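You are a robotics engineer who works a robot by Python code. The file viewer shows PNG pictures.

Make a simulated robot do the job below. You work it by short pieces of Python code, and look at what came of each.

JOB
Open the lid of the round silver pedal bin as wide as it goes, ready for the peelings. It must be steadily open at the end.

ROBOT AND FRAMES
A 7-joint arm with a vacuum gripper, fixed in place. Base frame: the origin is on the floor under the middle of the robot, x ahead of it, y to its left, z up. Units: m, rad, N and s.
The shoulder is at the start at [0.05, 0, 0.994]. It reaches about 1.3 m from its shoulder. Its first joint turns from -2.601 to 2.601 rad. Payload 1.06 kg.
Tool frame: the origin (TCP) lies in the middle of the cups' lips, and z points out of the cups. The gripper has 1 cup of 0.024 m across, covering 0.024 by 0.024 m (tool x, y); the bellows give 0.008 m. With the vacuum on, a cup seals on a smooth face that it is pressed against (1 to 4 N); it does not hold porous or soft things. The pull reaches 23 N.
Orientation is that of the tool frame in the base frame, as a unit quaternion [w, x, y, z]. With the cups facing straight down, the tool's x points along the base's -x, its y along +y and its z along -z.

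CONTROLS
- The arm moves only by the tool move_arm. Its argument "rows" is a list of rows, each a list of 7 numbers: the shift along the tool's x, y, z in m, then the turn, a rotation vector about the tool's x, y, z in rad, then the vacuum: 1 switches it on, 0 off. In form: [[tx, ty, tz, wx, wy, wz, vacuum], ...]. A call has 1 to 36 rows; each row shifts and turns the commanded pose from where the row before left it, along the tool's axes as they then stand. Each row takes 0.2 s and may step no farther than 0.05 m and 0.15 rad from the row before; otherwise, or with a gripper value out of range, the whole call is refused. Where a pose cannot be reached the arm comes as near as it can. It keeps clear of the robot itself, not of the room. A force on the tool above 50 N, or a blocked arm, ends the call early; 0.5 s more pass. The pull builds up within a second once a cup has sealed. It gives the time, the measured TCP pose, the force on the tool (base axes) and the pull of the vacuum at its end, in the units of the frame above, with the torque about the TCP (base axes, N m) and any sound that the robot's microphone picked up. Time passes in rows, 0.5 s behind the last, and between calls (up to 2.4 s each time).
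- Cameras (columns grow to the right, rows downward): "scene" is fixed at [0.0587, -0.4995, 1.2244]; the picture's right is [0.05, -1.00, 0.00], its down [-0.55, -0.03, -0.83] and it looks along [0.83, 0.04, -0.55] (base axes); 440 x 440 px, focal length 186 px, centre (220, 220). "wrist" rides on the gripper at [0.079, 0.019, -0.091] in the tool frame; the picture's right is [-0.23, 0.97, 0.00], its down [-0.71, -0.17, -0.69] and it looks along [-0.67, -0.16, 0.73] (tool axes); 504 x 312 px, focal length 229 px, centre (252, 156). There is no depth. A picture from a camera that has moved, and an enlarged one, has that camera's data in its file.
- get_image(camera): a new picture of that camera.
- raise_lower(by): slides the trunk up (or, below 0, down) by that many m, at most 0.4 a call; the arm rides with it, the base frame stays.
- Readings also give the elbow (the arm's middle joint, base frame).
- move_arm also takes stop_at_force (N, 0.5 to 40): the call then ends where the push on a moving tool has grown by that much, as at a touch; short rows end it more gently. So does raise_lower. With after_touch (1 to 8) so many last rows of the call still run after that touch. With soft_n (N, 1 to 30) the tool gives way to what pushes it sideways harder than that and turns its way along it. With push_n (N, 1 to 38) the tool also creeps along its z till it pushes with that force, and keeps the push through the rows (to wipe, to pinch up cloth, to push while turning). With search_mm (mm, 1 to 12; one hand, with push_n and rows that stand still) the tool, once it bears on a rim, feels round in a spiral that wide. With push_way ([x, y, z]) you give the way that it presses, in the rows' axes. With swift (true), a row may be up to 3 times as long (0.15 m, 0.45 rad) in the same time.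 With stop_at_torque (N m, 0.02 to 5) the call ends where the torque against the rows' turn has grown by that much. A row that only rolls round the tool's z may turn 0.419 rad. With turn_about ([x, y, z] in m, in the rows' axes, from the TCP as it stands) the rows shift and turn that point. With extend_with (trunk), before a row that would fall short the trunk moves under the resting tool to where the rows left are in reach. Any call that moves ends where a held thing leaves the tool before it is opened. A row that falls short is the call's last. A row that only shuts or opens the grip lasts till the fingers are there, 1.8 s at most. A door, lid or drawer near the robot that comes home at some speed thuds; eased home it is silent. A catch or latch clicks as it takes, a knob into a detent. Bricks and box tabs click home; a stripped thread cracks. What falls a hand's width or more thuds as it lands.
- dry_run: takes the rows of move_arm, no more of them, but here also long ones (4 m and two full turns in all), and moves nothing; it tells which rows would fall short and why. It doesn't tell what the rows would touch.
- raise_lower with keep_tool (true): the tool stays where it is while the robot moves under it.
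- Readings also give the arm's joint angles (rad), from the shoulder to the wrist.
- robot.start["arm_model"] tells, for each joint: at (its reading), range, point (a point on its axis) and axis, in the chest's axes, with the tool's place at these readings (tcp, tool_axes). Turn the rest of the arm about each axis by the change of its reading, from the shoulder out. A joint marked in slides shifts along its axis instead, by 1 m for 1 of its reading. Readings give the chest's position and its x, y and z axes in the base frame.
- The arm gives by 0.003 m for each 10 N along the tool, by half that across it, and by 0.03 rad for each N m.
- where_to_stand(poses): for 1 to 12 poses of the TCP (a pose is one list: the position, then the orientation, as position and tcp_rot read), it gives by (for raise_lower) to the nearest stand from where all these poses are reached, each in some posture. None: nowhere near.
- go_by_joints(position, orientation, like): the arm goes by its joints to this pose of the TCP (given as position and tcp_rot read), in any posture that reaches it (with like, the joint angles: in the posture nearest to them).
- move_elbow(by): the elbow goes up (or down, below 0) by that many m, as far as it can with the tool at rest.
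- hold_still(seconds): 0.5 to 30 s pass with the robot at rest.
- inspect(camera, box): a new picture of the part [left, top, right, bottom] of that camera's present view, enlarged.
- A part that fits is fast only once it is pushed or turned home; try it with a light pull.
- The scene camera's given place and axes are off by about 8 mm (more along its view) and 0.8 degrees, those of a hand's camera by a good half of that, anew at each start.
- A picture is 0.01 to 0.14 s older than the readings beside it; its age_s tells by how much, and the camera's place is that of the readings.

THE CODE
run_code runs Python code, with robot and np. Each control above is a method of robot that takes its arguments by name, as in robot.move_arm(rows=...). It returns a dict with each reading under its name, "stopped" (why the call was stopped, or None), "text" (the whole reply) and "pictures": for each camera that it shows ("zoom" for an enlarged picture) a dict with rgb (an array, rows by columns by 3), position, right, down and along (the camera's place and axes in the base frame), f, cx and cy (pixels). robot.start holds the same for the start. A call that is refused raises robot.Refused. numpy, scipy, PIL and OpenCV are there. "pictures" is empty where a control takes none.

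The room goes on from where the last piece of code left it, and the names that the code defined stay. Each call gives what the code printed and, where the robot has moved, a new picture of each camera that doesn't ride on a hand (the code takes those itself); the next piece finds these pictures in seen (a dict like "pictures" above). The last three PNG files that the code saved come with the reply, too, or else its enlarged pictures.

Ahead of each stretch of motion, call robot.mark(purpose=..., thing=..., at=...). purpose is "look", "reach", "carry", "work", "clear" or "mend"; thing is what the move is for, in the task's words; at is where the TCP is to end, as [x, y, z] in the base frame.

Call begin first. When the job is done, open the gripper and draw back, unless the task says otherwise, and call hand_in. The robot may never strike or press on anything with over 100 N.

Request:
begin()

```text
The code runs in /workdir/runs/start0.
time: 0.0
position: [0.7357, -0.1164, 1.0568]
tcp_rot: [0.0, 0.0, 1.0, 0.0]
force: [-0.4, 0.4, -0.2]
ft_torque: [0.02, -0.01, 0.02]
pull: 0.1
joint angles: [0.169, 1.922, 0.143, 0.119, 0.0, -1.922, -0.169]
elbow: [0.6423, -0.0997, 1.2139]
trunk travel left (down, up): [-0.489, 0.221]
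chest position: [-0.0003, 0.0001, 0.9952]
chest axes: [[1.0, 0.0002, 0.0], [-0.0002, 1.0, 0.0], [0.0, 0.0, 1.0]]
at 0 s; pictures: scene
```

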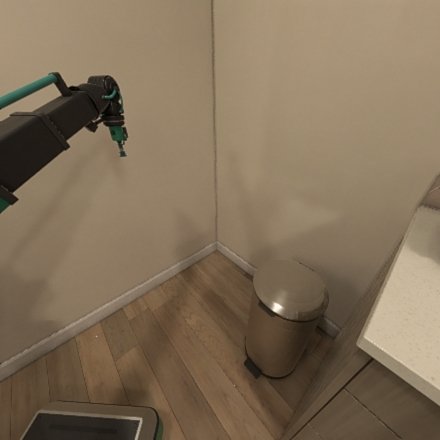

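```python
from PIL import Image
print(robot.start.keys())
print(robot.start['arm_model'])
r=robot.inspect(camera='scene',box=[225,245,345,395])
Image.fromarray(r['pictures']['zoom']['rgb']).save('z1.png')
w=robot.get_image(camera='wrist')
Image.fromarray(w['pictures']['wrist']['rgb']).save('w.png')
print({k:v for k,v in w['pictures']['wrist'].items() if k!='rgb'})
print({k:v for k,v in r['pictures']['zoom'].items() if k!='rgb'}, r['pictures']['zoom']['rgb'].shape)
s=robot.get_image(camera='scene')['pictures']['scene']
print({k:v for k,v in s.items() if k!='rgb'})
Image.fromarray(s['rgb']).resize((1100,1100),Image.LANCZOS).save('s.png')
```

```text
dict_keys(['stopped', 'text', 'time', 'position', 'tcp_rot', 'force', 'ft_torque', 'pull', 'joint angles', 'elbow', 'trunk travel left (down, up)', 'chest position', 'chest axes', 'pictures', 'arm_model'])
{'at': [0.1693, 1.92126, 0.14259, 0.11816, 0.0, -1.92126, -0.16947], 'range': [[-2.56563, 2.56563], [0.66323, 2.40855], [0.0, 0.31416], [0.0, 0.31416], [-2.86234, 2.86234], [-2.00713, 2.00713], [-3.00197, 3.00197]], 'point': [[0.05, 0.0, -0.1299], [0.05, 0.0, 0.0001], [0.5153, -0.0795, 0.1726], [0.6432, -0.1014, 0.2201], [0.6432, -0.1014, 0.2201], [0.7358, -0.1172, 0.2544], [0.7358, -0.1172, 0.1894]], 'axis': [[0.0, 0.0, -1.0], [-0.1684, -0.9857, 0.0], [0.9258, -0.1582, 0.3433], [0.9258, -0.1582, 0.3433], [0.9258, -0.1582, 0.3433], [-0.1684, -0.9857, 0.0], [0.0, 0.0, -1.0]], 'slides': [False, False, True, True, False, False, False], 'tcp': [0.7358, -0.1172, 0.0614], 'tool_axes': [[-1.0, -0.0002, 0.0], [-0.0002, 1.0, 0.0], [0.0, 0.0, -1.0]]}
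{'position': array([ 0.6573, -0.0974,  1.1475]), 'right': array([2.351e-01, 9.719e-01, 5.000e-04]), 'down': array([ 0.7082, -0.1716,  0.6848]), 'along': array([ 0.6658, -0.1608, -0.7287]), 'f': 229.0, 'cx': 252.0, 'cy': 156.0, 'age_s': 0.031}
{'position': array([ 0.0587, -0.4995,  1.2244]), 'right': array([ 0.0495, -0.9988,  0.    ]), 'down': array([-0.5516, -0.0273, -0.8337]), 'along': array([ 0.8327,  0.0413, -0.5522]), 'f': 546.6, 'cx': 29.3, 'cy': -73.3, 'age_s': 0.093} (440, 440, 3)
{'position': array([ 0.0587, -0.4995,  1.2244]), 'right': array([ 0.0495, -0.9988,  0.    ]), 'down': array([-0.5516, -0.0273, -0.8337]), 'along': array([ 0.8327,  0.0413, -0.5522]), 'f': 186.3, 'cx': 220.0, 'cy': 220.0, 'age_s': 0.093}
at 0 s; pictures: z1.png, w.png, s.png
```

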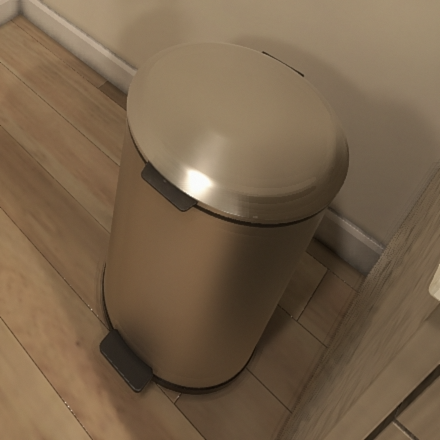

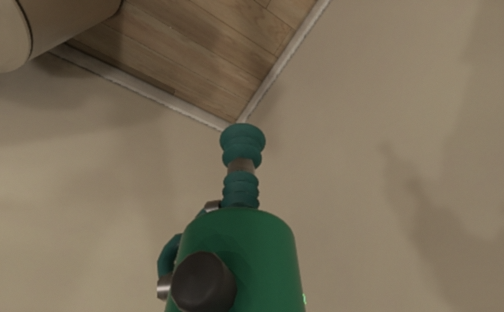

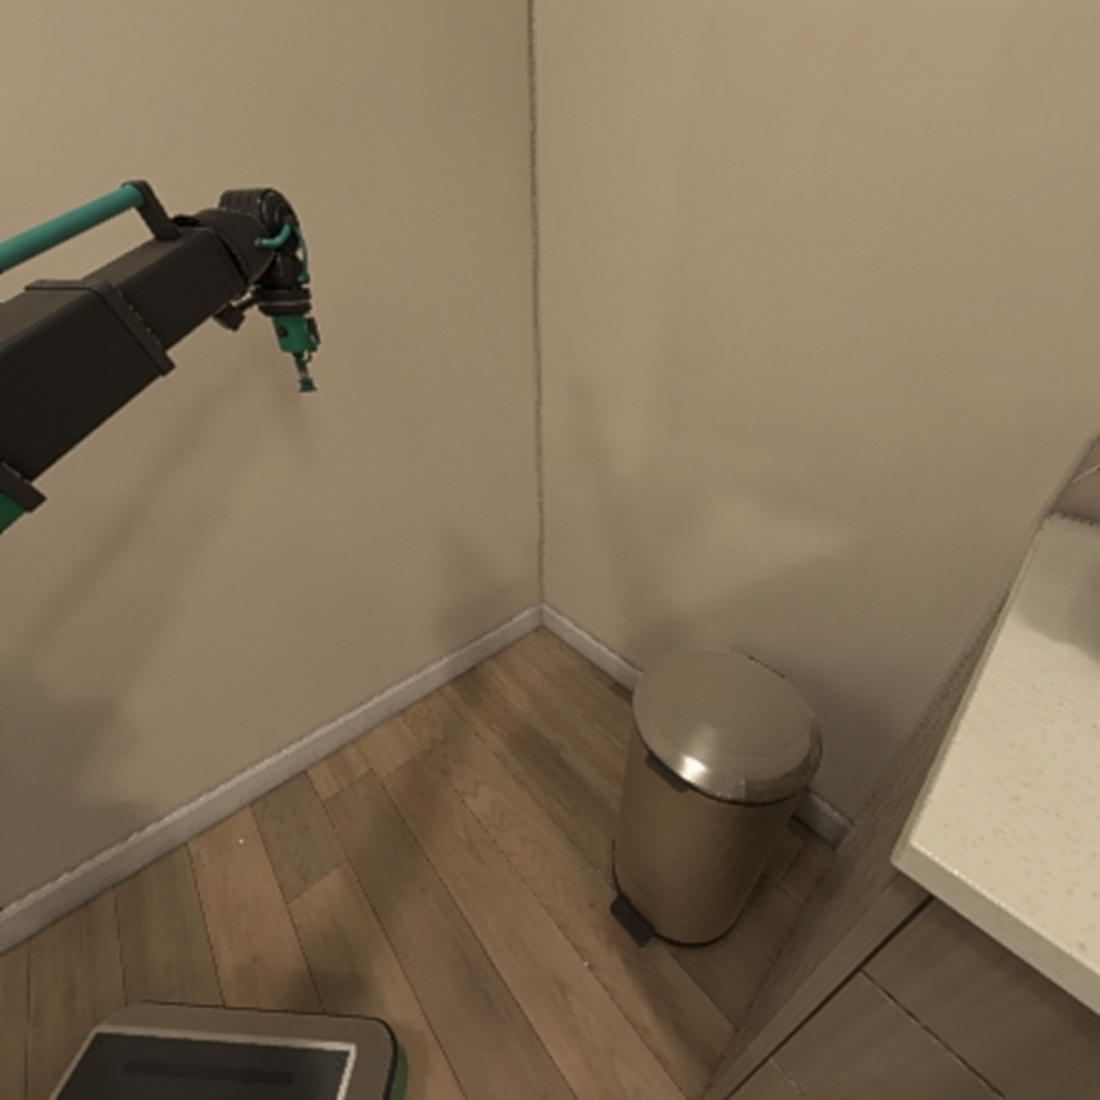

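```python
def zoom(cam,box,name,scale=2):
    r=robot.inspect(camera=cam,box=box)['pictures']['zoom']
    im=Image.fromarray(r['rgb']); im=im.resize((im.width*scale,im.height*scale),Image.BICUBIC); im.save(name)
    p=dict(r); p['f']=r['f']*scale; p['cx']=r['cx']*scale; p['cy']=r['cy']*scale; p['rgb']=np.array(im)
    print({k:v for k,v in p.items() if k!='rgb'},p['rgb'].shape)
    return p
def ray(p,u,v):
    d=np.array(p['along'])+np.array(p['right'])*(u-p['cx'])/p['f']+np.array(p['down'])*(v-p['cy'])/p['f']
    return np.array(p['position']),d/np.linalg.norm(d)
def onz(p,u,v,z):
    o,d=ray(p,u,v); return o+d*(z-o[2])/d[2]
def proj(p,X):
    X=np.atleast_2d(X)-np.array(p['position'])
    z=X@np.array(p['along'])
    return np.c_[p['cx']+p['f']*(X@np.array(p['right']))/z,p['cy']+p['f']*(X@np.array(p['down']))/z]
zl=zoom('scene',[248,250,334,336],'zl.png')
zb=zoom('scene',[236,312,316,392],'zb.png')
zw=zoom('wrist',[0,0,160,100],'zw.png')
```

```text
{'position': array([ 0.0587, -0.4995,  1.2244]), 'right': array([ 0.0495, -0.9988,  0.    ]), 'down': array([-0.5516, -0.0273, -0.8337]), 'along': array([ 0.8327,  0.0413, -0.5522]), 'f': 1906.8, 'cx': -286.6, 'cy': -307.0, 'age_s': 0.093} (880, 880, 3)
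{'position': array([ 0.0587, -0.4995,  1.2244]), 'right': array([ 0.0495, -0.9988,  0.    ]), 'down': array([-0.5516, -0.0273, -0.8337]), 'along': array([ 0.8327,  0.0413, -0.5522]), 'f': 2049.8, 'cx': -176.0, 'cy': -1012.0, 'age_s': 0.093} (880, 880, 3)
{'position': array([ 0.6573, -0.0974,  1.1475]), 'right': array([2.351e-01, 9.719e-01, 5.000e-04]), 'down': array([ 0.7082, -0.1716,  0.6848]), 'along': array([ 0.6658, -0.1608, -0.7287]), 'f': 1428.6, 'cx': 1572.4, 'cy': 973.4, 'age_s': 0.031} (624, 1008, 3)
at 0 s; pictures: zl.png, zb.png, zw.png
```

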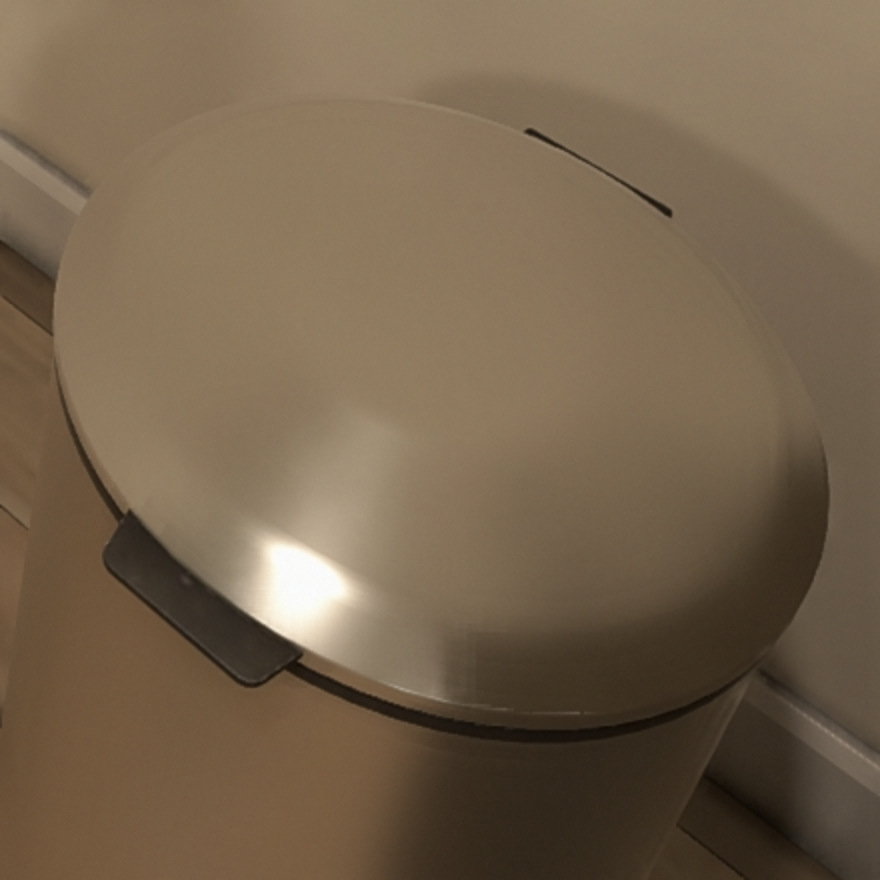

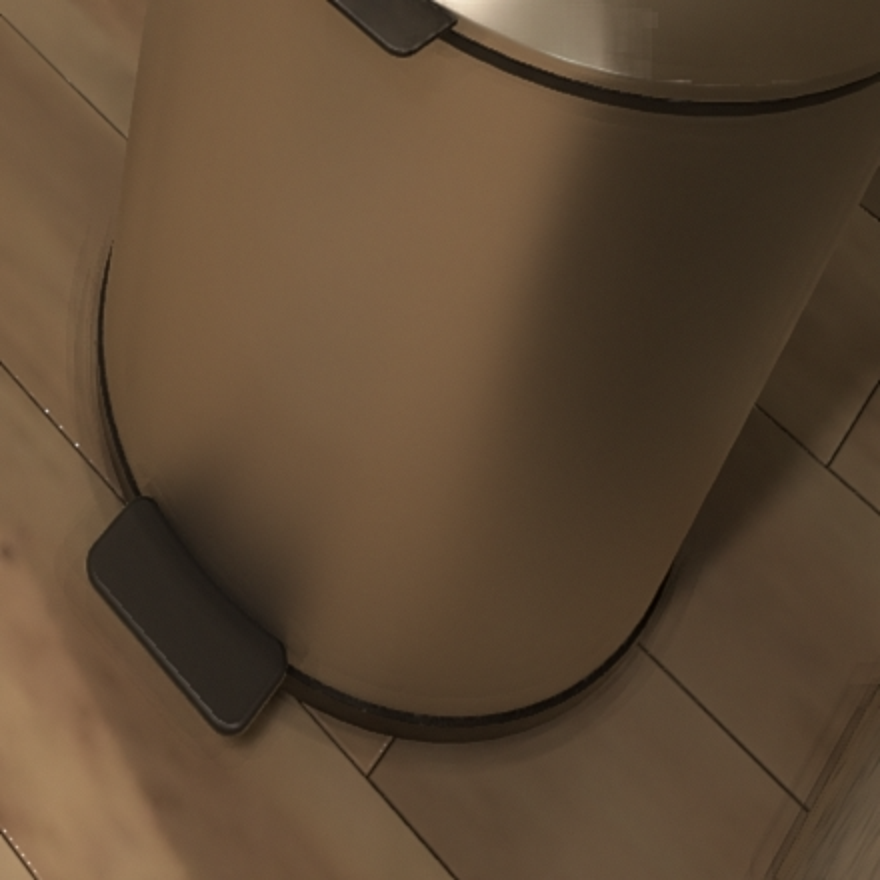

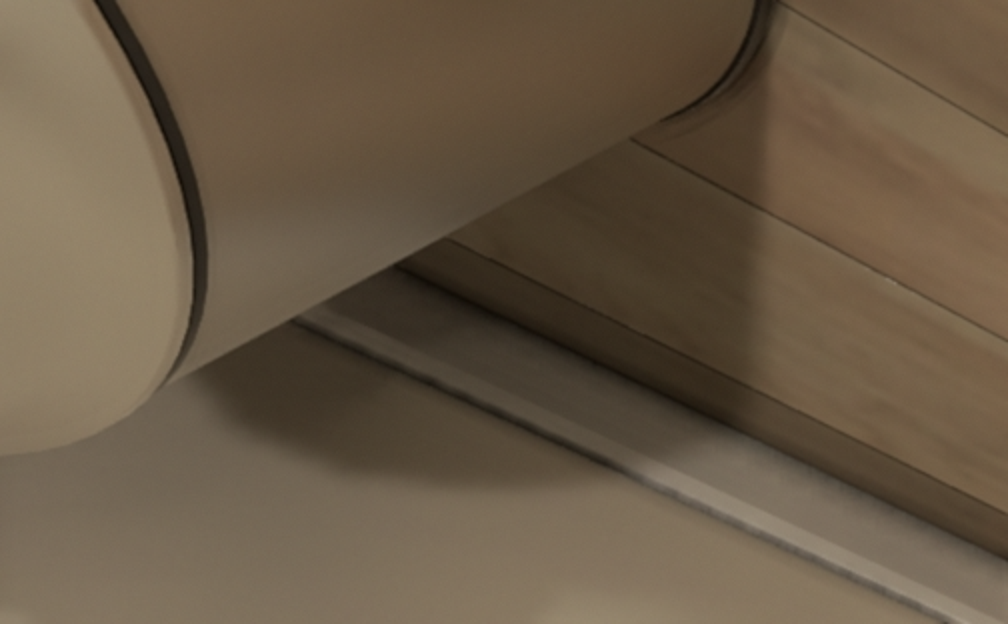

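```python
from scipy.optimize import least_squares
foot=[(300,700),(340,721),(390,737),(450,743),(510,734),(570,709),(620,669),(655,619)]
P=np.array([onz(zb,u,v,0) for u,v in foot]); print(P.round(3))
def fitc(P):
    f=lambda x:np.hypot(P[:,0]-x[0],P[:,1]-x[1])-x[2]
    r=least_squares(f,[P[:,0].mean()+.05,P[:,1].mean(),.13]); return r.x,np.abs(r.fun).max()
print(fitc(P))
# lid lower edge (top of dark band)
rim=[(57,370),(72,425),(95,472),(120,510),(302,662),(350,686),(400,705),(460,720),(530,728),(600,725),(660,712),(720,685),(760,657)]
rimw=[(101,0),(130,52),(160,118),(181,185),(191,250),(190,310),(178,355)]
for z in [0.35,0.4,0.42,0.44,0.46,0.48,0.5,0.55]:
    Q=np.array([onz(zl,u,v,z) for u,v in rim]); W=np.array([onz(zw,u,v,z) for u,v in rimw])
    c,e=fitc(Q)
    print(z,c.round(4),round(e,4),(np.hypot(W[:,0]-c[0],W[:,1]-c[1])-c[2]).round(3))
print('pedal',[onz(zb,u,v,0.03).round(3) for u,v in [(85,565),(228,742)]])
print('wall',[onz(s,u/2.5,v/2.5,0).round(3) for u,v in [(543,625),(630,692),(835,848),(0,950),(300,770)]])
print('wall w',[onz(zw,u,v,0).round(3) for u,v in [(395,265),(1008,562)]])
print('cab',[onz(s,u/2.5,v/2.5,0).round(3) for u,v in [(835,850),(705,1095)]])
print('counter',[onz(s,u/2.5,v/2.5,0.9).round(3) for u,v in [(1045,517),(905,842),(1100,985)]])
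```

```text
[[ 0.435 -0.709  0.   ]
 [ 0.428 -0.727  0.   ]
 [ 0.423 -0.749  0.   ]
 [ 0.422 -0.777  0.   ]
 [ 0.427 -0.806  0.   ]
 [ 0.438 -0.837  0.   ]
 [ 0.455 -0.865  0.   ]
 [ 0.476 -0.888  0.   ]]
(array([ 0.57843184, -0.76946833,  0.15645295]), np.float64(0.000532941932435832))
0.35 [ 0.738  -0.8482  0.1968] 0.0006 [-0.065 -0.086 -0.114 -0.145 -0.175 -0.169 -0.139]
0.4 [ 0.6992 -0.8282  0.1856] 0.0006 [-0.075 -0.092 -0.114 -0.137 -0.156 -0.149 -0.128]
0.42 [ 0.6837 -0.8203  0.1811] 0.0006 [-0.074 -0.088 -0.106 -0.124 -0.135 -0.13  -0.114]
0.44 [ 0.6681 -0.8123  0.1766] 0.0006 [-0.07  -0.081 -0.094 -0.106 -0.113 -0.109 -0.098]
0.46 [ 0.6526 -0.8043  0.1721] 0.0006 [-0.062 -0.07  -0.079 -0.087 -0.091 -0.087 -0.079]
0.48 [ 0.637  -0.7963  0.1676] 0.0005 [-0.051 -0.057 -0.062 -0.067 -0.069 -0.066 -0.06 ]
0.5 [ 0.6215 -0.7884  0.1631] 0.0005 [-0.038 -0.041 -0.044 -0.046 -0.047 -0.044 -0.04 ]
0.55 [ 0.5827 -0.7684  0.1518] 0.0005 [0.004 0.005 0.006 0.008 0.009 0.011 0.013]
pedal [array([ 0.474, -0.606,  0.03 ]), array([ 0.408, -0.668,  0.03 ])]
wall [array([ 1.384, -0.407,  0.   ]), array([ 1.081, -0.71 ,  0.   ]), array([ 0.634, -1.162,  0.   ]), array([0.349, 0.656, 0.   ]), array([0.765, 0.231, 0.   ])]
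wall w [array([ 0.787, -1.039,  0.   ]), array([ 1.114, -0.711,  0.   ])]
cab [array([ 0.629, -1.16 ,  0.   ]), array([ 0.222, -0.758,  0.   ])]
counter [array([ 0.667, -1.169,  0.9  ]), array([ 0.217, -0.722,  0.9  ]), array([ 0.15 , -0.783,  0.9  ])]
at 0 s; pictures: none, as the robot has not moved
```

```python
from scipy.spatial.transform import Rotation as Rot
for z in [0.54,0.55]:
    T=np.array([onz(zl,u,v,z) for u,v in [(130,510),(100,562),(248,691),(303,654)]])
    H=np.array([onz(zl,u,v,z+0.005) for u,v in [(528,128),(672,211)]])
    print(z,'tab',T.round(4),'hinge',H.round(4))
    for a in (T[2]-T[1],T[3]-T[0],H[1]-H[0]): print(np.degrees(np.arctan2(-a[1],-a[0])).round(1),np.linalg.norm(a).round(4))
    a=H.mean(0)-T[1:3].mean(0); print('dir',np.degrees(np.arctan2(a[1],a[0])),np.linalg.norm(a), T[1:3].mean(0),H.mean(0))
am=robot.start['arm_model']
def fk(q,chest=np.array([0,0,0.9952])):
    R=np.eye(3);t=np.zeros(3);pts=[]
    for i in range(7):
        ax=np.array(am['axis'][i]);ax=ax/np.linalg.norm(ax);p=np.array(am['point'][i]);dq=q[i]-am['at'][i]
        pts.append(R@p+t+chest)
        if am['slides'][i]: t=t+R@ax*dq
        else:
            Ri=Rot.from_rotvec(ax*dq).as_matrix(); t=t+R@(p-Ri@p); R=R@Ri
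    return R@np.array(am['tcp'])+t+chest, R@np.array(am['tool_axes']).T, np.array(pts)
def ik(p,Rm,q0):
    def f(q):
        a,b,_=fk(q); return np.r_[a-p,0.3*Rot.from_matrix(b@Rm.T).as_rotvec(),0.01*(q[2]-q[3])]
    lo,hi=np.array(am['range']).T
    r=least_squares(f,np.clip(q0,lo+1e-3,hi-1e-3),bounds=(lo,hi)); return r.x,np.linalg.norm(r.fun)
def toolR(az,el,roll=0):
    z=np.array([np.cos(az)*np.cos(el),np.sin(az)*np.cos(el),np.sin(el)]); y=np.array([-np.sin(az),np.cos(az),0]); x=np.cross(y,z)
    return np.c_[x,y,z]@Rot.from_rotvec([0,0,roll]).as_matrix()
def quat(Rm):
    x,y,z,w=Rot.from_matrix(Rm).as_quat(); return [w,x,y,z]
az=np.radians(-45); b=np.array([np.cos(az),np.sin(az),0]); Hh=np.array([0.696,-0.882,0.55])
for el in [0,10]:
  q=np.array([1.1,0.85,0.1,0.1,0,0.7,0])
  for th,Rr in [(-5,0.40),(-5,0.32),(20,.315),(45,.31),(70,.305),(90,.3),(105,.3)]:
    t=np.radians(th); p=Hh-b*Rr*np.cos(t)+np.array([0,0,Rr*np.sin(t)])
    q,e=ik(p,toolR(az,np.radians(el)),q); print(el,th,p.round(3),q.round(2),round(e,4))
```

```text
0.54 tab [[ 0.5156 -0.6414  0.54  ]
 [ 0.4929 -0.627   0.54  ]
 [ 0.4449 -0.6747  0.54  ]
 [ 0.4599 -0.6975  0.54  ]] hinge [[ 0.7249 -0.8579  0.545 ]
 [ 0.6762 -0.908   0.545 ]]
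44.8 0.0676
45.2 0.079
45.8 0.0699
dir -45.05826024768498 0.3279918553739085 [ 0.46890674 -0.65083244  0.54      ] [ 0.70056913 -0.88296644  0.545     ]
0.55 tab [[ 0.509  -0.6394  0.55  ]
 [ 0.4865 -0.6251  0.55  ]
 [ 0.4393 -0.6721  0.55  ]
 [ 0.454  -0.6946  0.55  ]] hinge [[ 0.7151 -0.8526  0.555 ]
 [ 0.6671 -0.902   0.555 ]]
44.8 0.0666
45.2 0.0779
45.8 0.0689
dir -45.06175867028841 0.3231226448339104 [ 0.46291307 -0.64862127  0.55      ] [ 0.69112155 -0.87732225  0.555     ]
0 -5 [ 0.414 -0.6    0.515] [ 1.11  0.82  0.11  0.11 -0.46  0.8   0.33] 0.0
0 -5 [ 0.471 -0.657  0.522] [ 1.07  0.9   0.14  0.14 -0.44  0.72  0.34] 0.0
0 20 [ 0.487 -0.673  0.658] [ 1.06  1.07  0.11  0.11 -0.53  0.57  0.46] 0.0
0 45 [ 0.541 -0.727  0.769] [ 1.03  1.25  0.12  0.12 -0.67  0.4   0.64] 0.0
0 70 [ 0.622 -0.808  0.837] [ 1.    1.38  0.17  0.17 -0.83  0.29  0.81] 0.0
0 90 [ 0.696 -0.882  0.85 ] [ 0.97  1.41  0.22  0.22 -0.87  0.24  0.85] 0.0
0 105 [ 0.751 -0.937  0.84 ] [ 0.96  1.41  0.26  0.26 -0.83  0.23  0.82] 0.0
10 -5 [ 0.414 -0.6    0.515] [ 1.11  0.79  0.13  0.13 -0.39  1.    0.27] 0.0
10 -5 [ 0.471 -0.657  0.522] [ 1.07  0.87  0.15  0.15 -0.35  0.92  0.27] 0.0
10 20 [ 0.487 -0.673  0.658] [ 1.06  1.03  0.12  0.12 -0.4   0.76  0.34] 0.0
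10 45 [ 0.541 -0.727  0.769] [ 1.03  1.21  0.13  0.13 -0.44  0.58  0.42] 0.0
10 70 [ 0.622 -0.808  0.837] [ 0.99  1.34  0.17  0.17 -0.48  0.46  0.47] 0.0
10 90 [ 0.696 -0.882  0.85 ] [ 0.97  1.38  0.22  0.22 -0.47  0.41  0.47] 0.0
10 105 [ 0.751 -0.937  0.84 ] [ 0.96  1.38  0.26  0.26 -0.44  0.4   0.44] 0.0
at 0 s; pictures: none, as the robot has not moved
```

```python
def Rq(q): return Rot.from_quat([q[1],q[2],q[3],q[0]]).as_matrix()
def mkrows(p0,R0,poses,vac=0):
    rows=[];p=np.array(p0,float);R=R0
    for pn,Rn in poses:
        rows.append([*(R.T@(pn-p)),*Rot.from_matrix(R.T@Rn).as_rotvec(),vac]);p,R=pn,Rn
    return [[float(x) for x in r] for r in rows]
p0=np.array(robot.start['position']);R0=Rq(robot.start['tcp_rot']);q0=np.array(robot.start['joint angles'])
Rt=toolR(az,0); tabE=np.array([0.466,-0.650,0.545])
pre=tabE-0.06*b+np.array([0,0,-0.03])
q1,e=ik(pre,Rt,np.array([1.1,0.85,0.1,0.1,-0.4,0.7,0.3]));print(pre,q1.round(3),e)
w0=fk(q0)[2][5];w1=fk(q1)[2][5]
def pathq(sv):
    w=w0+(w1-w0)*sv-0.03*b*np.sin(np.pi*sv**2)
    d=w-np.array([0.05,0,0.9953]);L=np.linalg.norm(d)
    L0=np.linalg.norm(w0-np.array([0.05,0,0.9953]))
    ext=q0[2]+q0[3]+L-L0
    q=q0+(q1-q0)*sv
    q[0]=-np.arctan2(d[1],d[0]);q[1]=np.arcsin(d[2]/L)+np.pi/2;q[2]=q[3]=ext/2
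    return q
N=26
u=np.linspace(0,1,N+1); vel=np.minimum(1,np.minimum((np.arange(N)+1)/4,(N-np.arange(N))/5)); sv=np.cumsum(vel)/vel.sum()
poses=[fk(pathq(x))[:2] for x in sv]; poses[-1]=(pre,Rt)
rows=mkrows(p0,R0,poses)
C=np.array([0.583,-0.769])
for x,(p,R),r in zip(sv,poses,rows): print(pathq(x).round(2),p.round(3),round(np.linalg.norm(p[:2]-C),3),np.linalg.norm(r[:3]).round(3),np.linalg.norm(r[3:6]).round(3))
print(robot.dry_run(rows=rows)['text'])
```

```text
[ 0.42357359 -0.60757359  0.515     ] [ 1.105  0.832  0.117  0.117 -0.456  0.792  0.332] 1.8865368169342047e-09
[ 0.18  1.91  0.13  0.13 -0.01 -1.89 -0.16] [ 0.736 -0.123  1.049] 0.664 0.01 0.026
[ 0.19  1.9   0.12  0.12 -0.02 -1.83 -0.15] [ 0.733 -0.134  1.033] 0.653 0.02 0.052
[ 0.21  1.87  0.11  0.11 -0.03 -1.74 -0.14] [ 0.729 -0.151  1.01 ] 0.635 0.029 0.077
[ 0.24  1.83  0.1   0.1  -0.05 -1.62 -0.11] [ 0.723 -0.175  0.98 ] 0.611 0.039 0.099
[ 0.27  1.79  0.09  0.09 -0.07 -1.5  -0.09] [ 0.714 -0.198  0.952] 0.586 0.038 0.095
[ 0.3   1.74  0.08  0.08 -0.09 -1.38 -0.07] [ 0.705 -0.222  0.924] 0.56 0.038 0.091
[ 0.34  1.69  0.07  0.07 -0.11 -1.26 -0.05] [ 0.693 -0.246  0.897] 0.535 0.038 0.087
[ 0.37  1.64  0.06  0.06 -0.13 -1.14 -0.02] [ 0.68  -0.269  0.871] 0.509 0.037 0.083
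[ 0.41  1.59  0.05  0.05 -0.15 -1.02 -0.  ] [ 0.666 -0.292  0.845] 0.484 0.037 0.079
[ 0.44  1.53  0.04  0.04 -0.17 -0.9   0.02] [ 0.65  -0.314  0.819] 0.46 0.037 0.074
[ 0.48  1.47  0.04  0.04 -0.19 -0.78  0.04] [ 0.633 -0.336  0.794] 0.436 0.037 0.07
[ 0.53  1.41  0.03  0.03 -0.21 -0.66  0.06] [ 0.616 -0.357  0.769] 0.413 0.037 0.067
[ 0.57  1.34  0.03  0.03 -0.23 -0.53  0.09] [ 0.597 -0.377  0.744] 0.392 0.037 0.064
[ 0.61  1.28  0.03  0.03 -0.25 -0.41  0.11] [ 0.579 -0.397  0.719] 0.372 0.037 0.062
[ 0.66  1.22  0.03  0.03 -0.27 -0.29  0.13] [ 0.561 -0.417  0.695] 0.352 0.037 0.061
[ 0.71  1.16  0.03  0.03 -0.29 -0.17  0.15] [ 0.542 -0.437  0.671] 0.334 0.036 0.062
[ 0.76  1.1   0.04  0.04 -0.31 -0.05  0.18] [ 0.525 -0.458  0.648] 0.317 0.036 0.064
[ 0.81  1.04  0.04  0.04 -0.33  0.07  0.2 ] [ 0.508 -0.478  0.625] 0.3 0.035 0.066
[ 0.87  1.    0.05  0.05 -0.35  0.19  0.22] [ 0.492 -0.499  0.604] 0.285 0.034 0.07
[ 0.92  0.95  0.06  0.06 -0.37  0.31  0.24] [ 0.477 -0.521  0.584] 0.27 0.033 0.074
[ 0.97  0.92  0.07  0.07 -0.4   0.43  0.26] [ 0.462 -0.543  0.565] 0.256 0.032 0.078
[ 1.02  0.88  0.09  0.09 -0.42  0.55  0.29] [ 0.449 -0.565  0.547] 0.244 0.031 0.082
[ 1.05  0.86  0.1   0.1  -0.43  0.65  0.3 ] [ 0.439 -0.582  0.534] 0.236 0.024 0.069
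[ 1.08  0.85  0.11  0.11 -0.44  0.72  0.32] [ 0.431 -0.595  0.524] 0.231 0.018 0.053
[ 1.1   0.84  0.11  0.11 -0.45  0.77  0.33] [ 0.426 -0.603  0.518] 0.228 0.012 0.036
[ 1.1   0.83  0.12  0.12 -0.46  0.79  0.33] [ 0.424 -0.608  0.515] 0.227 0.006 0.018
every row is in reach
at 0 s; pictures: scene
```

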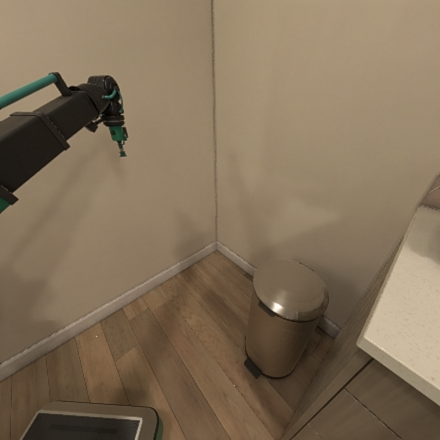

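```python
robot.mark(purpose='reach',thing='lid of the pedal bin',at=[float(x) for x in pre])
r=robot.move_arm(rows=rows);print(r['text'])
w1p=robot.get_image(camera='wrist')['pictures']['wrist']
Image.fromarray(w1p['rgb']).resize((1008,624),Image.BICUBIC).save('w.png')
print({k:v for k,v in w1p.items() if k!='rgb'})
print(proj(w1p,np.array([tabE,r['position']]))*2)
zs=zoom('scene',[215,250,335,370],'zs.png')
```

```text
time: 5.6
position: [0.4223, -0.6087, 0.5138]
tcp_rot: [0.653, 0.273, 0.653, -0.27]
force: [-0.3, 0.0, -0.1]
ft_torque: [0.0, 0.0, -0.02]
pull: 0.0
joint angles: [1.105, 0.833, 0.127, 0.106, -0.454, 0.789, 0.333]
elbow: [0.255, -0.4051, 0.5815]
joints allow a turn about the tool's z of: [2.618, -3.316]
trunk travel left (down, up): [-0.489, 0.221]
chest position: [-0.0003, 0.0, 0.9952]
chest axes: [[1.0, 0.0, 0.0], [0.0, 1.0, 0.0001], [0.0, -0.0001, 1.0]]
{'position': array([ 0.373 , -0.53  ,  0.4363]), 'right': array([0.6879, 0.6851, 0.2397]), 'down': array([-0.6054,  0.3594,  0.7101]), 'along': array([ 0.4003, -0.6336,  0.662 ]), 'f': 229.0, 'cx': 252.0, 'cy': 156.0, 'age_s': 0.047}
[[523.33213882 257.00040147]
 [498.59377601 300.26343869]]
{'position': array([ 0.0587, -0.4995,  1.2244]), 'right': array([ 0.0495, -0.9988,  0.    ]), 'down': array([-0.5516, -0.0273, -0.8337]), 'along': array([ 0.8327,  0.0413, -0.5522]), 'f': 1366.4, 'cx': 36.6, 'cy': -220.0, 'age_s': 0.044} (880, 880, 3)
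at 6 s; pictures: scene, w.png, zs.png
```

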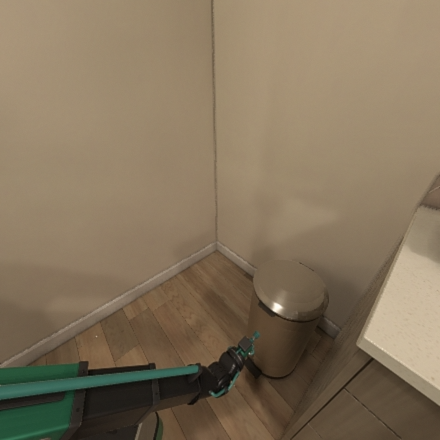

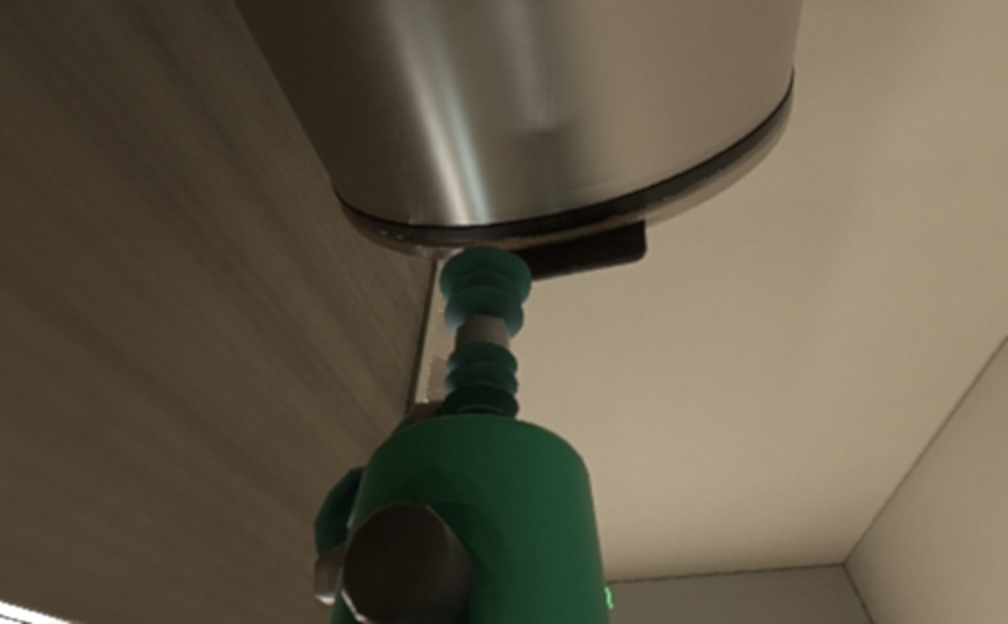

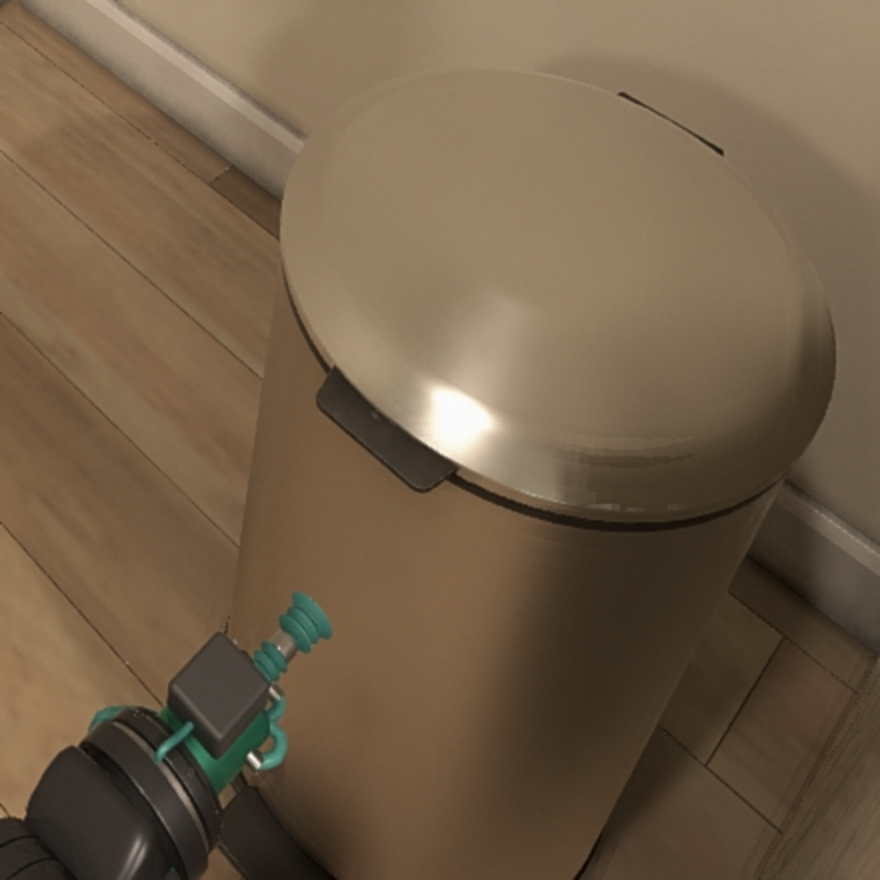

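```python
zw2=zoom('wrist',[200,90,340,177],'zw.png')
zs2=zoom('scene',[244,292,294,342],'zs.png')
tcp=np.array(r['position'])
print(proj(zw2,tcp),proj(zs2,tcp))
```

```text
{'position': array([ 0.373 , -0.53  ,  0.4363]), 'right': array([0.6879, 0.6851, 0.2397]), 'down': array([-0.6054,  0.3594,  0.7101]), 'along': array([ 0.4003, -0.6336,  0.662 ]), 'f': 1642.2, 'cx': 374.8, 'cy': 473.4, 'age_s': 0.047} (624, 1008, 3)
{'position': array([ 0.0587, -0.4995,  1.2244]), 'right': array([ 0.0495, -0.9988,  0.    ]), 'down': array([-0.5516, -0.0273, -0.8337]), 'along': array([ 0.8327,  0.0413, -0.5522]), 'f': 3279.6, 'cx': -422.4, 'cy': -1267.2, 'age_s': 0.044} (880, 880, 3)
[[355.41549992 431.31750876]] [[180.98463695 607.74852691]]
at 6 s; pictures: zw.png, zs.png
```

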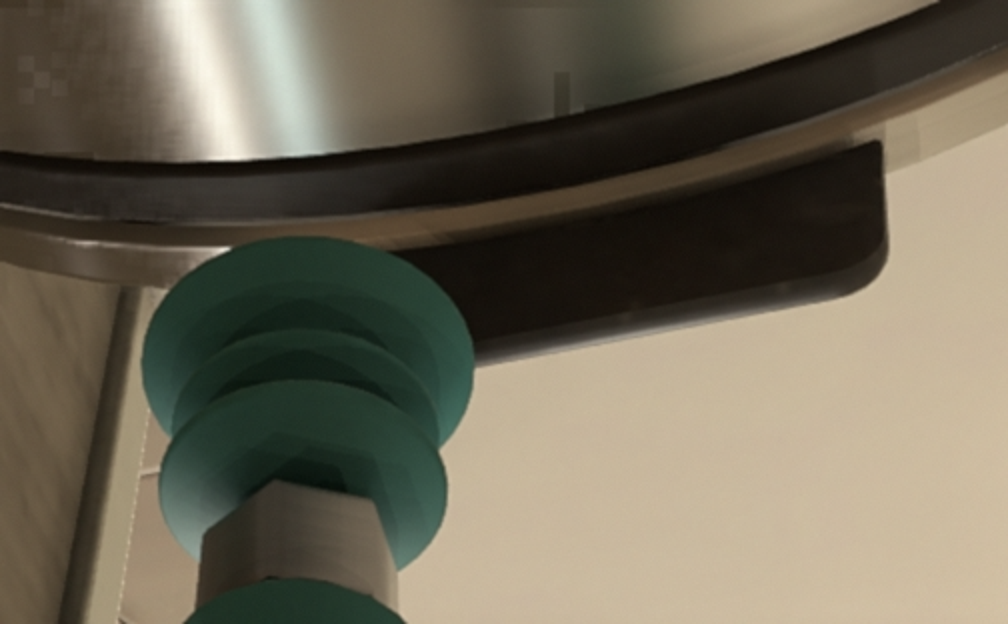

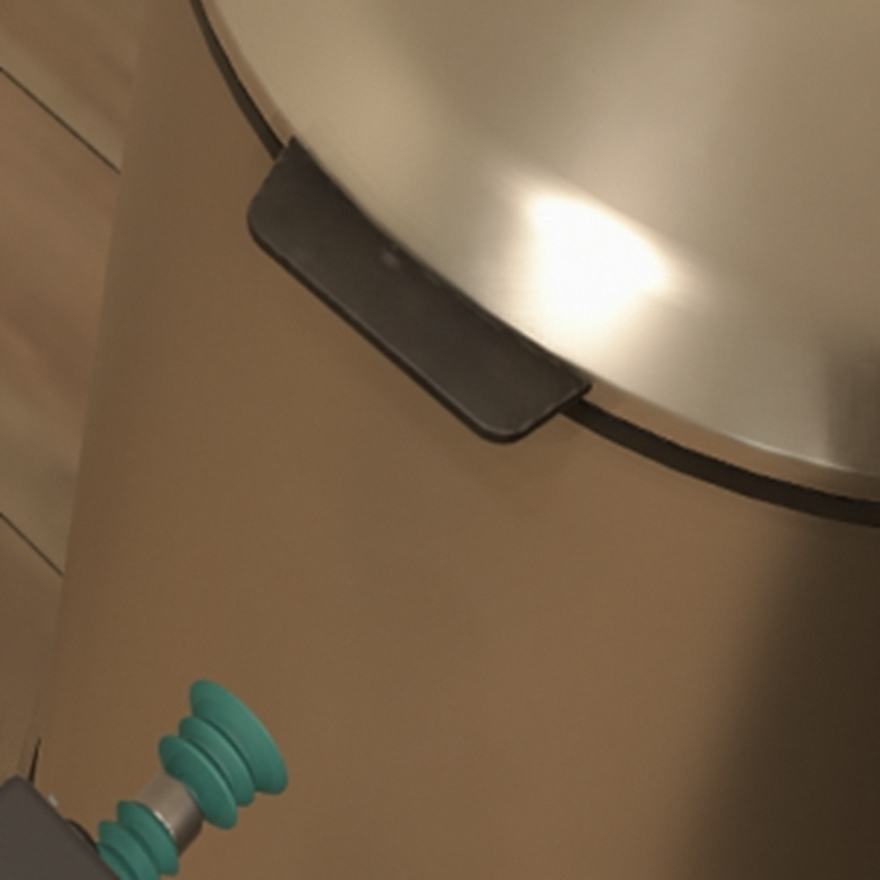

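```python
s0=robot.start['pictures']['scene']
print(proj(s0,p0))
Image.fromarray(s0['rgb'][130:170,103:143]).resize((800,800),Image.BICUBIC).save('c0.png')
zw3=zoom('wrist',[160,10,410,165],'zw.png')
zs3=zoom('scene',[195,0,235,260],'zs.png')
```

```text
[[123.22592677 152.32091393]]
{'position': array([ 0.373 , -0.53  ,  0.4363]), 'right': array([0.6879, 0.6851, 0.2397]), 'down': array([-0.6054,  0.3594,  0.7101]), 'along': array([ 0.4003, -0.6336,  0.662 ]), 'f': 921.8, 'cx': 371.2, 'cy': 587.8, 'age_s': 0.047} (624, 1008, 3)
{'position': array([ 0.0587, -0.4995,  1.2244]), 'right': array([ 0.0495, -0.9988,  0.    ]), 'down': array([-0.5516, -0.0273, -0.8337]), 'along': array([ 0.8327,  0.0413, -0.5522]), 'f': 630.6, 'cx': 457.0, 'cy': 744.6, 'age_s': 0.044} (880, 880, 3)
at 6 s; pictures: c0.png, zw.png, zs.png
```

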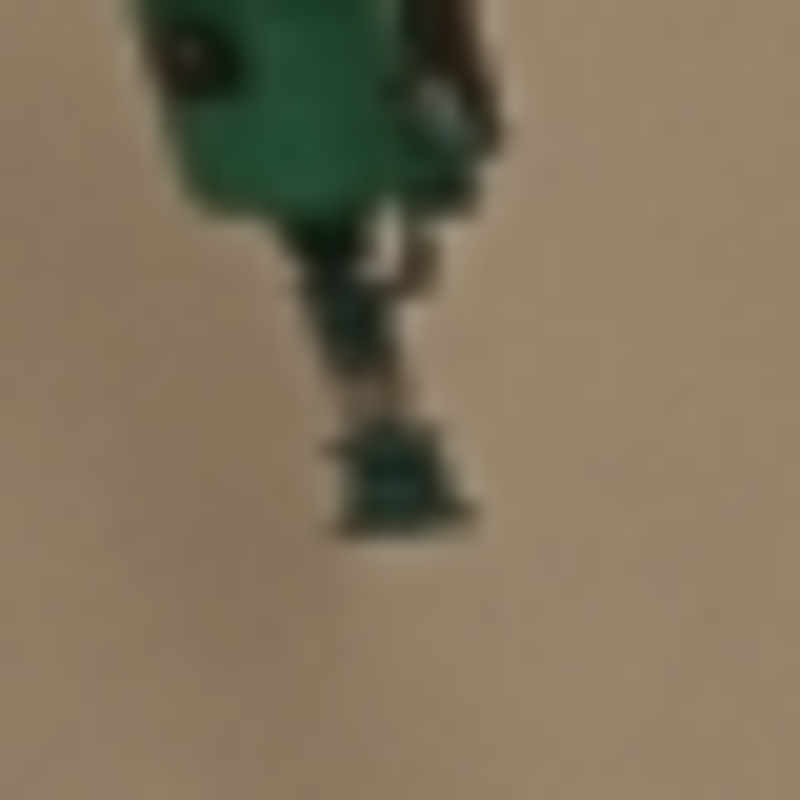

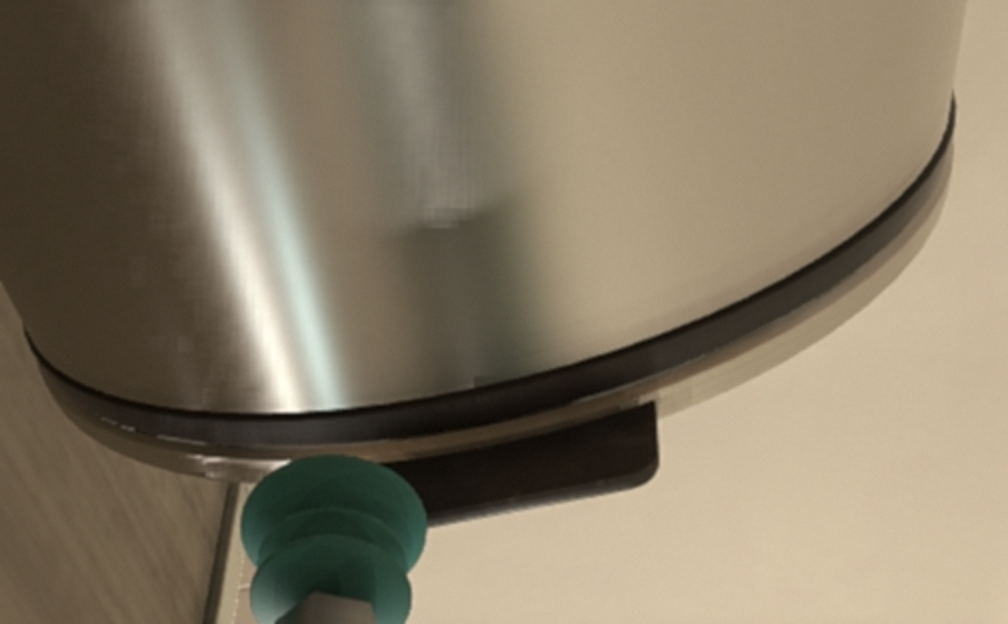

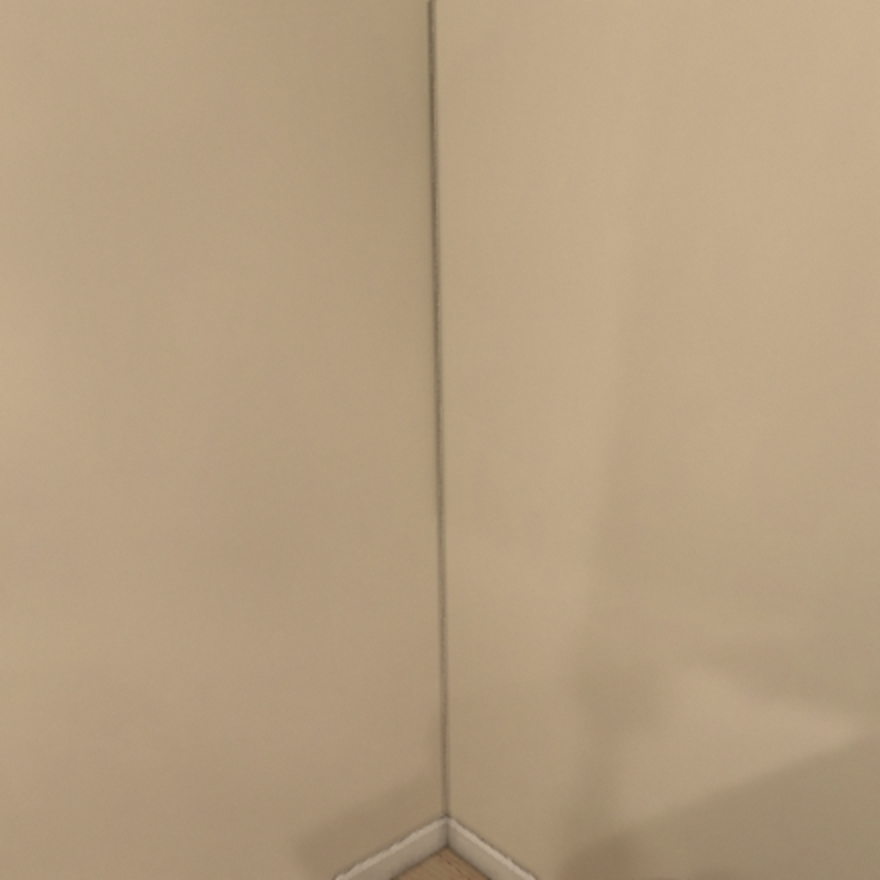

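```python
def adj(p,x):
    M=np.c_[p['right'],p['down'],p['along']]; M2=M@Rot.from_rotvec(x[3:6]).as_matrix()
    q=dict(p); q['position']=np.array(p['position'])+M@x[:3]; q['right'],q['down'],q['along']=M2.T; return q
def circ_res(p,pts,c,rad,z):
    t=np.linspace(0,2*np.pi,3000); U=np.c_[c[0]+rad*np.cos(t),c[1]+rad*np.sin(t),np.full_like(t,z)]
    uv=proj(p,U); out=[]
    for q in pts:
        i=np.argmin(np.hypot(*(uv-q).T)); i=min(i,len(t)-2); d=uv[i+1]-uv[i]; d/=np.linalg.norm(d); e=np.array(q)-uv[i]; out.append((e[0]*d[1]-e[1]*d[0])/p['f'])
    return np.array(out)
bandlow_s=[(62,400),(80,455),(112,515),(300,676),(350,700),(420,725),(500,740),(560,743),(620,737),(690,714),(745,680)]
bandlow_w2=[(40,355),(80,385),(150,406),(250,414),(350,407),(450,393),(550,371),(650,339),(750,297),(850,240),(910,186),(945,130)]
bandlow_w1=[(118,0),(145,50),(175,115),(198,185),(208,250),(203,310),(187,355)]
foot_w1=[(775,5),(760,50),(730,88),(695,112)]
wcam0=w['pictures']['wrist']
def res(x):
    xs,xw=x[:6],x[6:12]; c=x[12:14]; rb,zb_,rf=x[14:17]; T=x[17:20]; wa,wd=x[20:22]; corner=x[22:24]
    o=[xs[:2]/.008,[xs[2]/.014],xs[3:]/.014,xw[:2]/.005,[xw[2]/.008],xw[3:]/.008]
    o+=[(proj(adj(s0,xs),p0)[0]-[103+405/20,130+522/20])/.5]
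    o+=[(proj(adj(zs2,xs),tcp)[0]-[241,737])/5]
    o+=[(proj(adj(zw2,xw),tcp)[0]-[308,360])/6]
    o+=[circ_res(adj(zl,xs),bandlow_s,c,rb,zb_)/.002,circ_res(adj(zw3,xw),bandlow_w2,c,rb,zb_)/.003,circ_res(adj(zw,xw),bandlow_w1,c,rb,zb_)/.003]
    o+=[circ_res(adj(zb,xs),foot,c,rf,0)/.002,circ_res(adj(zw,xw),foot_w1,c,rf,0)/.004,[(rf-rb-.002)/.003]]
    o+=[(proj(adj(zs2,xs),T)[0]-[243,230])/6,(proj(adj(zw2,xw),T)[0]-[890,280])/8]
    n=np.array([np.cos(wa),np.sin(wa),0])
    o+=[[(onz(adj(s,xs),u/2.5,v/2.5,0)@n-wd)/.008 for u,v in [(543,625),(630,692),(835,848)]],[(onz(adj(zw,xw),u,v,0)@n-wd)/.005 for u,v in [(395,265),(1008,562)]]]
    for u,v in [(433,0),(447,815)]:
        oo,d=ray(adj(zs3,xs),u,v); e=corner-oo[:2]; o+=[[(e[0]*d[1]-e[1]*d[0])/np.linalg.norm(d[:2])/.005]]
    o+=[[(corner[0]-1.42)/.05]]
    return np.concatenate([np.ravel(a) for a in o])
x0=np.r_[np.zeros(12),.59,-.775,.153,.535,.155,.49,-.63,.545,-.785,1.28,1.42,-.4]
sol=least_squares(res,x0,x_scale=.01,diff_step=None);X=sol.x
print(X.round(4));print(sol.fun.round(1))
print('sd',np.sqrt(np.diag(np.linalg.inv(sol.jac.T@sol.jac))).round(4))
xs,xw=X[:6],X[6:12];C=np.r_[X[12:14],0]
T=np.array([onz(adj(zs2,xs),u,v,X[19]) for u,v in [(293,138),(243,230),(503,450),(592,385)]]);print(T.round(4))
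l=np.array([-b[1],b[0],0])
print('tab b,l rel centre',((T-C)@b).round(4),((T-C)@l).round(4))
for z in [X[19]-.005,X[19]+.005]:
    H=np.array([onz(adj(zl,xs),u,v,z) for u,v in [(528,128),(672,211)]]);print('hinge',z,((H-C)@b).round(4),((H-C)@l).round(4))
print('tcp',(tcp-C)@b,(tcp-C)@l,'wall',X[21]-C@b)
```

```text
[-0.0037 -0.0116  0.0154  0.0073 -0.0055  0.0034  0.0027  0.0061 -0.0031
  0.0052  0.006   0.003   0.6014 -0.7576  0.1489  0.5479  0.1508  0.5033
 -0.6124  0.5644 -0.7852  1.2825  1.4199 -0.3916]
[-0.5 -1.5  1.1  0.5 -0.4  0.2  0.5  1.2 -0.4  0.6  0.8  0.4  0.1 -0.1
 -0.   0.5  0.3  0.1 -0.3 -0.5 -0.8  0.2  0.3  0.1  0.1 -0.1 -0.3 -0.1
 -0.4 -0.5 -0.   0.1  0.1 -0.5 -0.2  0.3  0.2  0.2  0.4 -0.4 -0.4 -0.2
  0.1  0.2  0.1  0.1  0.2 -0.1  0.1 -0.2 -0.2  0.1  0.6  0.5 -0.1 -0.6
 -0.1 -0.2 -0.  -0.2 -0.  -0.7 -0.3 -0.6 -0.1  0.  -0.2 -0.1  0.1  0.1
 -0.2  0.2 -0. ]
sd [0.0031 0.0027 0.0017 0.0031 0.0041 0.0019 0.0006 0.0006 0.0016 0.0034
 0.0036 0.0029 0.0013 0.0014 0.0012 0.0008 0.0023 0.0012 0.0012 0.0013
 0.009  0.0043 0.05   0.0061]
[[ 0.5257 -0.6269  0.5644]
 [ 0.5029 -0.6132  0.5644]
 [ 0.4568 -0.6606  0.5644]
 [ 0.4715 -0.6815  0.5644]]
tab b,l rel centre [-0.1459 -0.1717 -0.1708 -0.1456] [ 0.0389  0.0325 -0.0337 -0.038 ]
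hinge 0.5594092710502613 [0.1568 0.1573] [ 0.0379 -0.0311]
hinge 0.5694092710502613 [0.1461 0.1465] [ 0.0345 -0.0334]
tcp -0.23187600834655703 -0.02134622784984238 wall 0.3216354991862367
at 6 s; pictures: none, as the robot has not moved
```

```python
up=np.array([0,0,1.])
under=C-0.157*b+up*0.540
cur=pre.copy()
fr=[0.12,0.36,0.62,0.83,0.95,1.0]
poses=[(cur+(under-cur)*f,Rt) for f in fr]
robot.mark(purpose='reach',thing='tab of the pedal bin lid',at=[float(x) for x in under])
r=robot.move_arm(rows=mkrows(cur,Rt,poses));print(r['text']);print(under)
def wristpic(name='w.png'):
    p=robot.get_image(camera='wrist')['pictures']['wrist']
    Image.fromarray(p['rgb']).resize((1008,624),Image.BICUBIC).save(name);return p
wp=wristpic()
zs4=zoom('scene',[244,292,294,342],'zs.png')
```

```text
time: 7.3
position: [0.4901, -0.6471, 0.5385]
tcp_rot: [0.652, 0.273, 0.654, -0.27]
force: [-0.3, 0.1, 0.1]
ft_torque: [0.0, 0.0, -0.02]
pull: 0.0
joint angles: [1.033, 0.918, 0.145, 0.124, -0.391, 0.688, 0.311]
elbow: [0.317, -0.442, 0.602]
joints allow a turn about the tool's z of: [2.618, -3.316]
trunk travel left (down, up): [-0.489, 0.221]
chest position: [-0.0003, 0.0, 0.9952]
chest axes: [[1.0, 0.0, 0.0], [0.0, 1.0, 0.0], [0.0, 0.0, 1.0]]
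[ 0.4903394  -0.64655127  0.54      ]
{'position': array([ 0.0587, -0.4995,  1.2244]), 'right': array([ 0.0495, -0.9988,  0.    ]), 'down': array([-0.5516, -0.0273, -0.8337]), 'along': array([ 0.8327,  0.0413, -0.5522]), 'f': 3279.6, 'cx': -422.4, 'cy': -1267.2, 'age_s': 0.042} (880, 880, 3)
at 7 s; pictures: scene, w.png, zs.png
```

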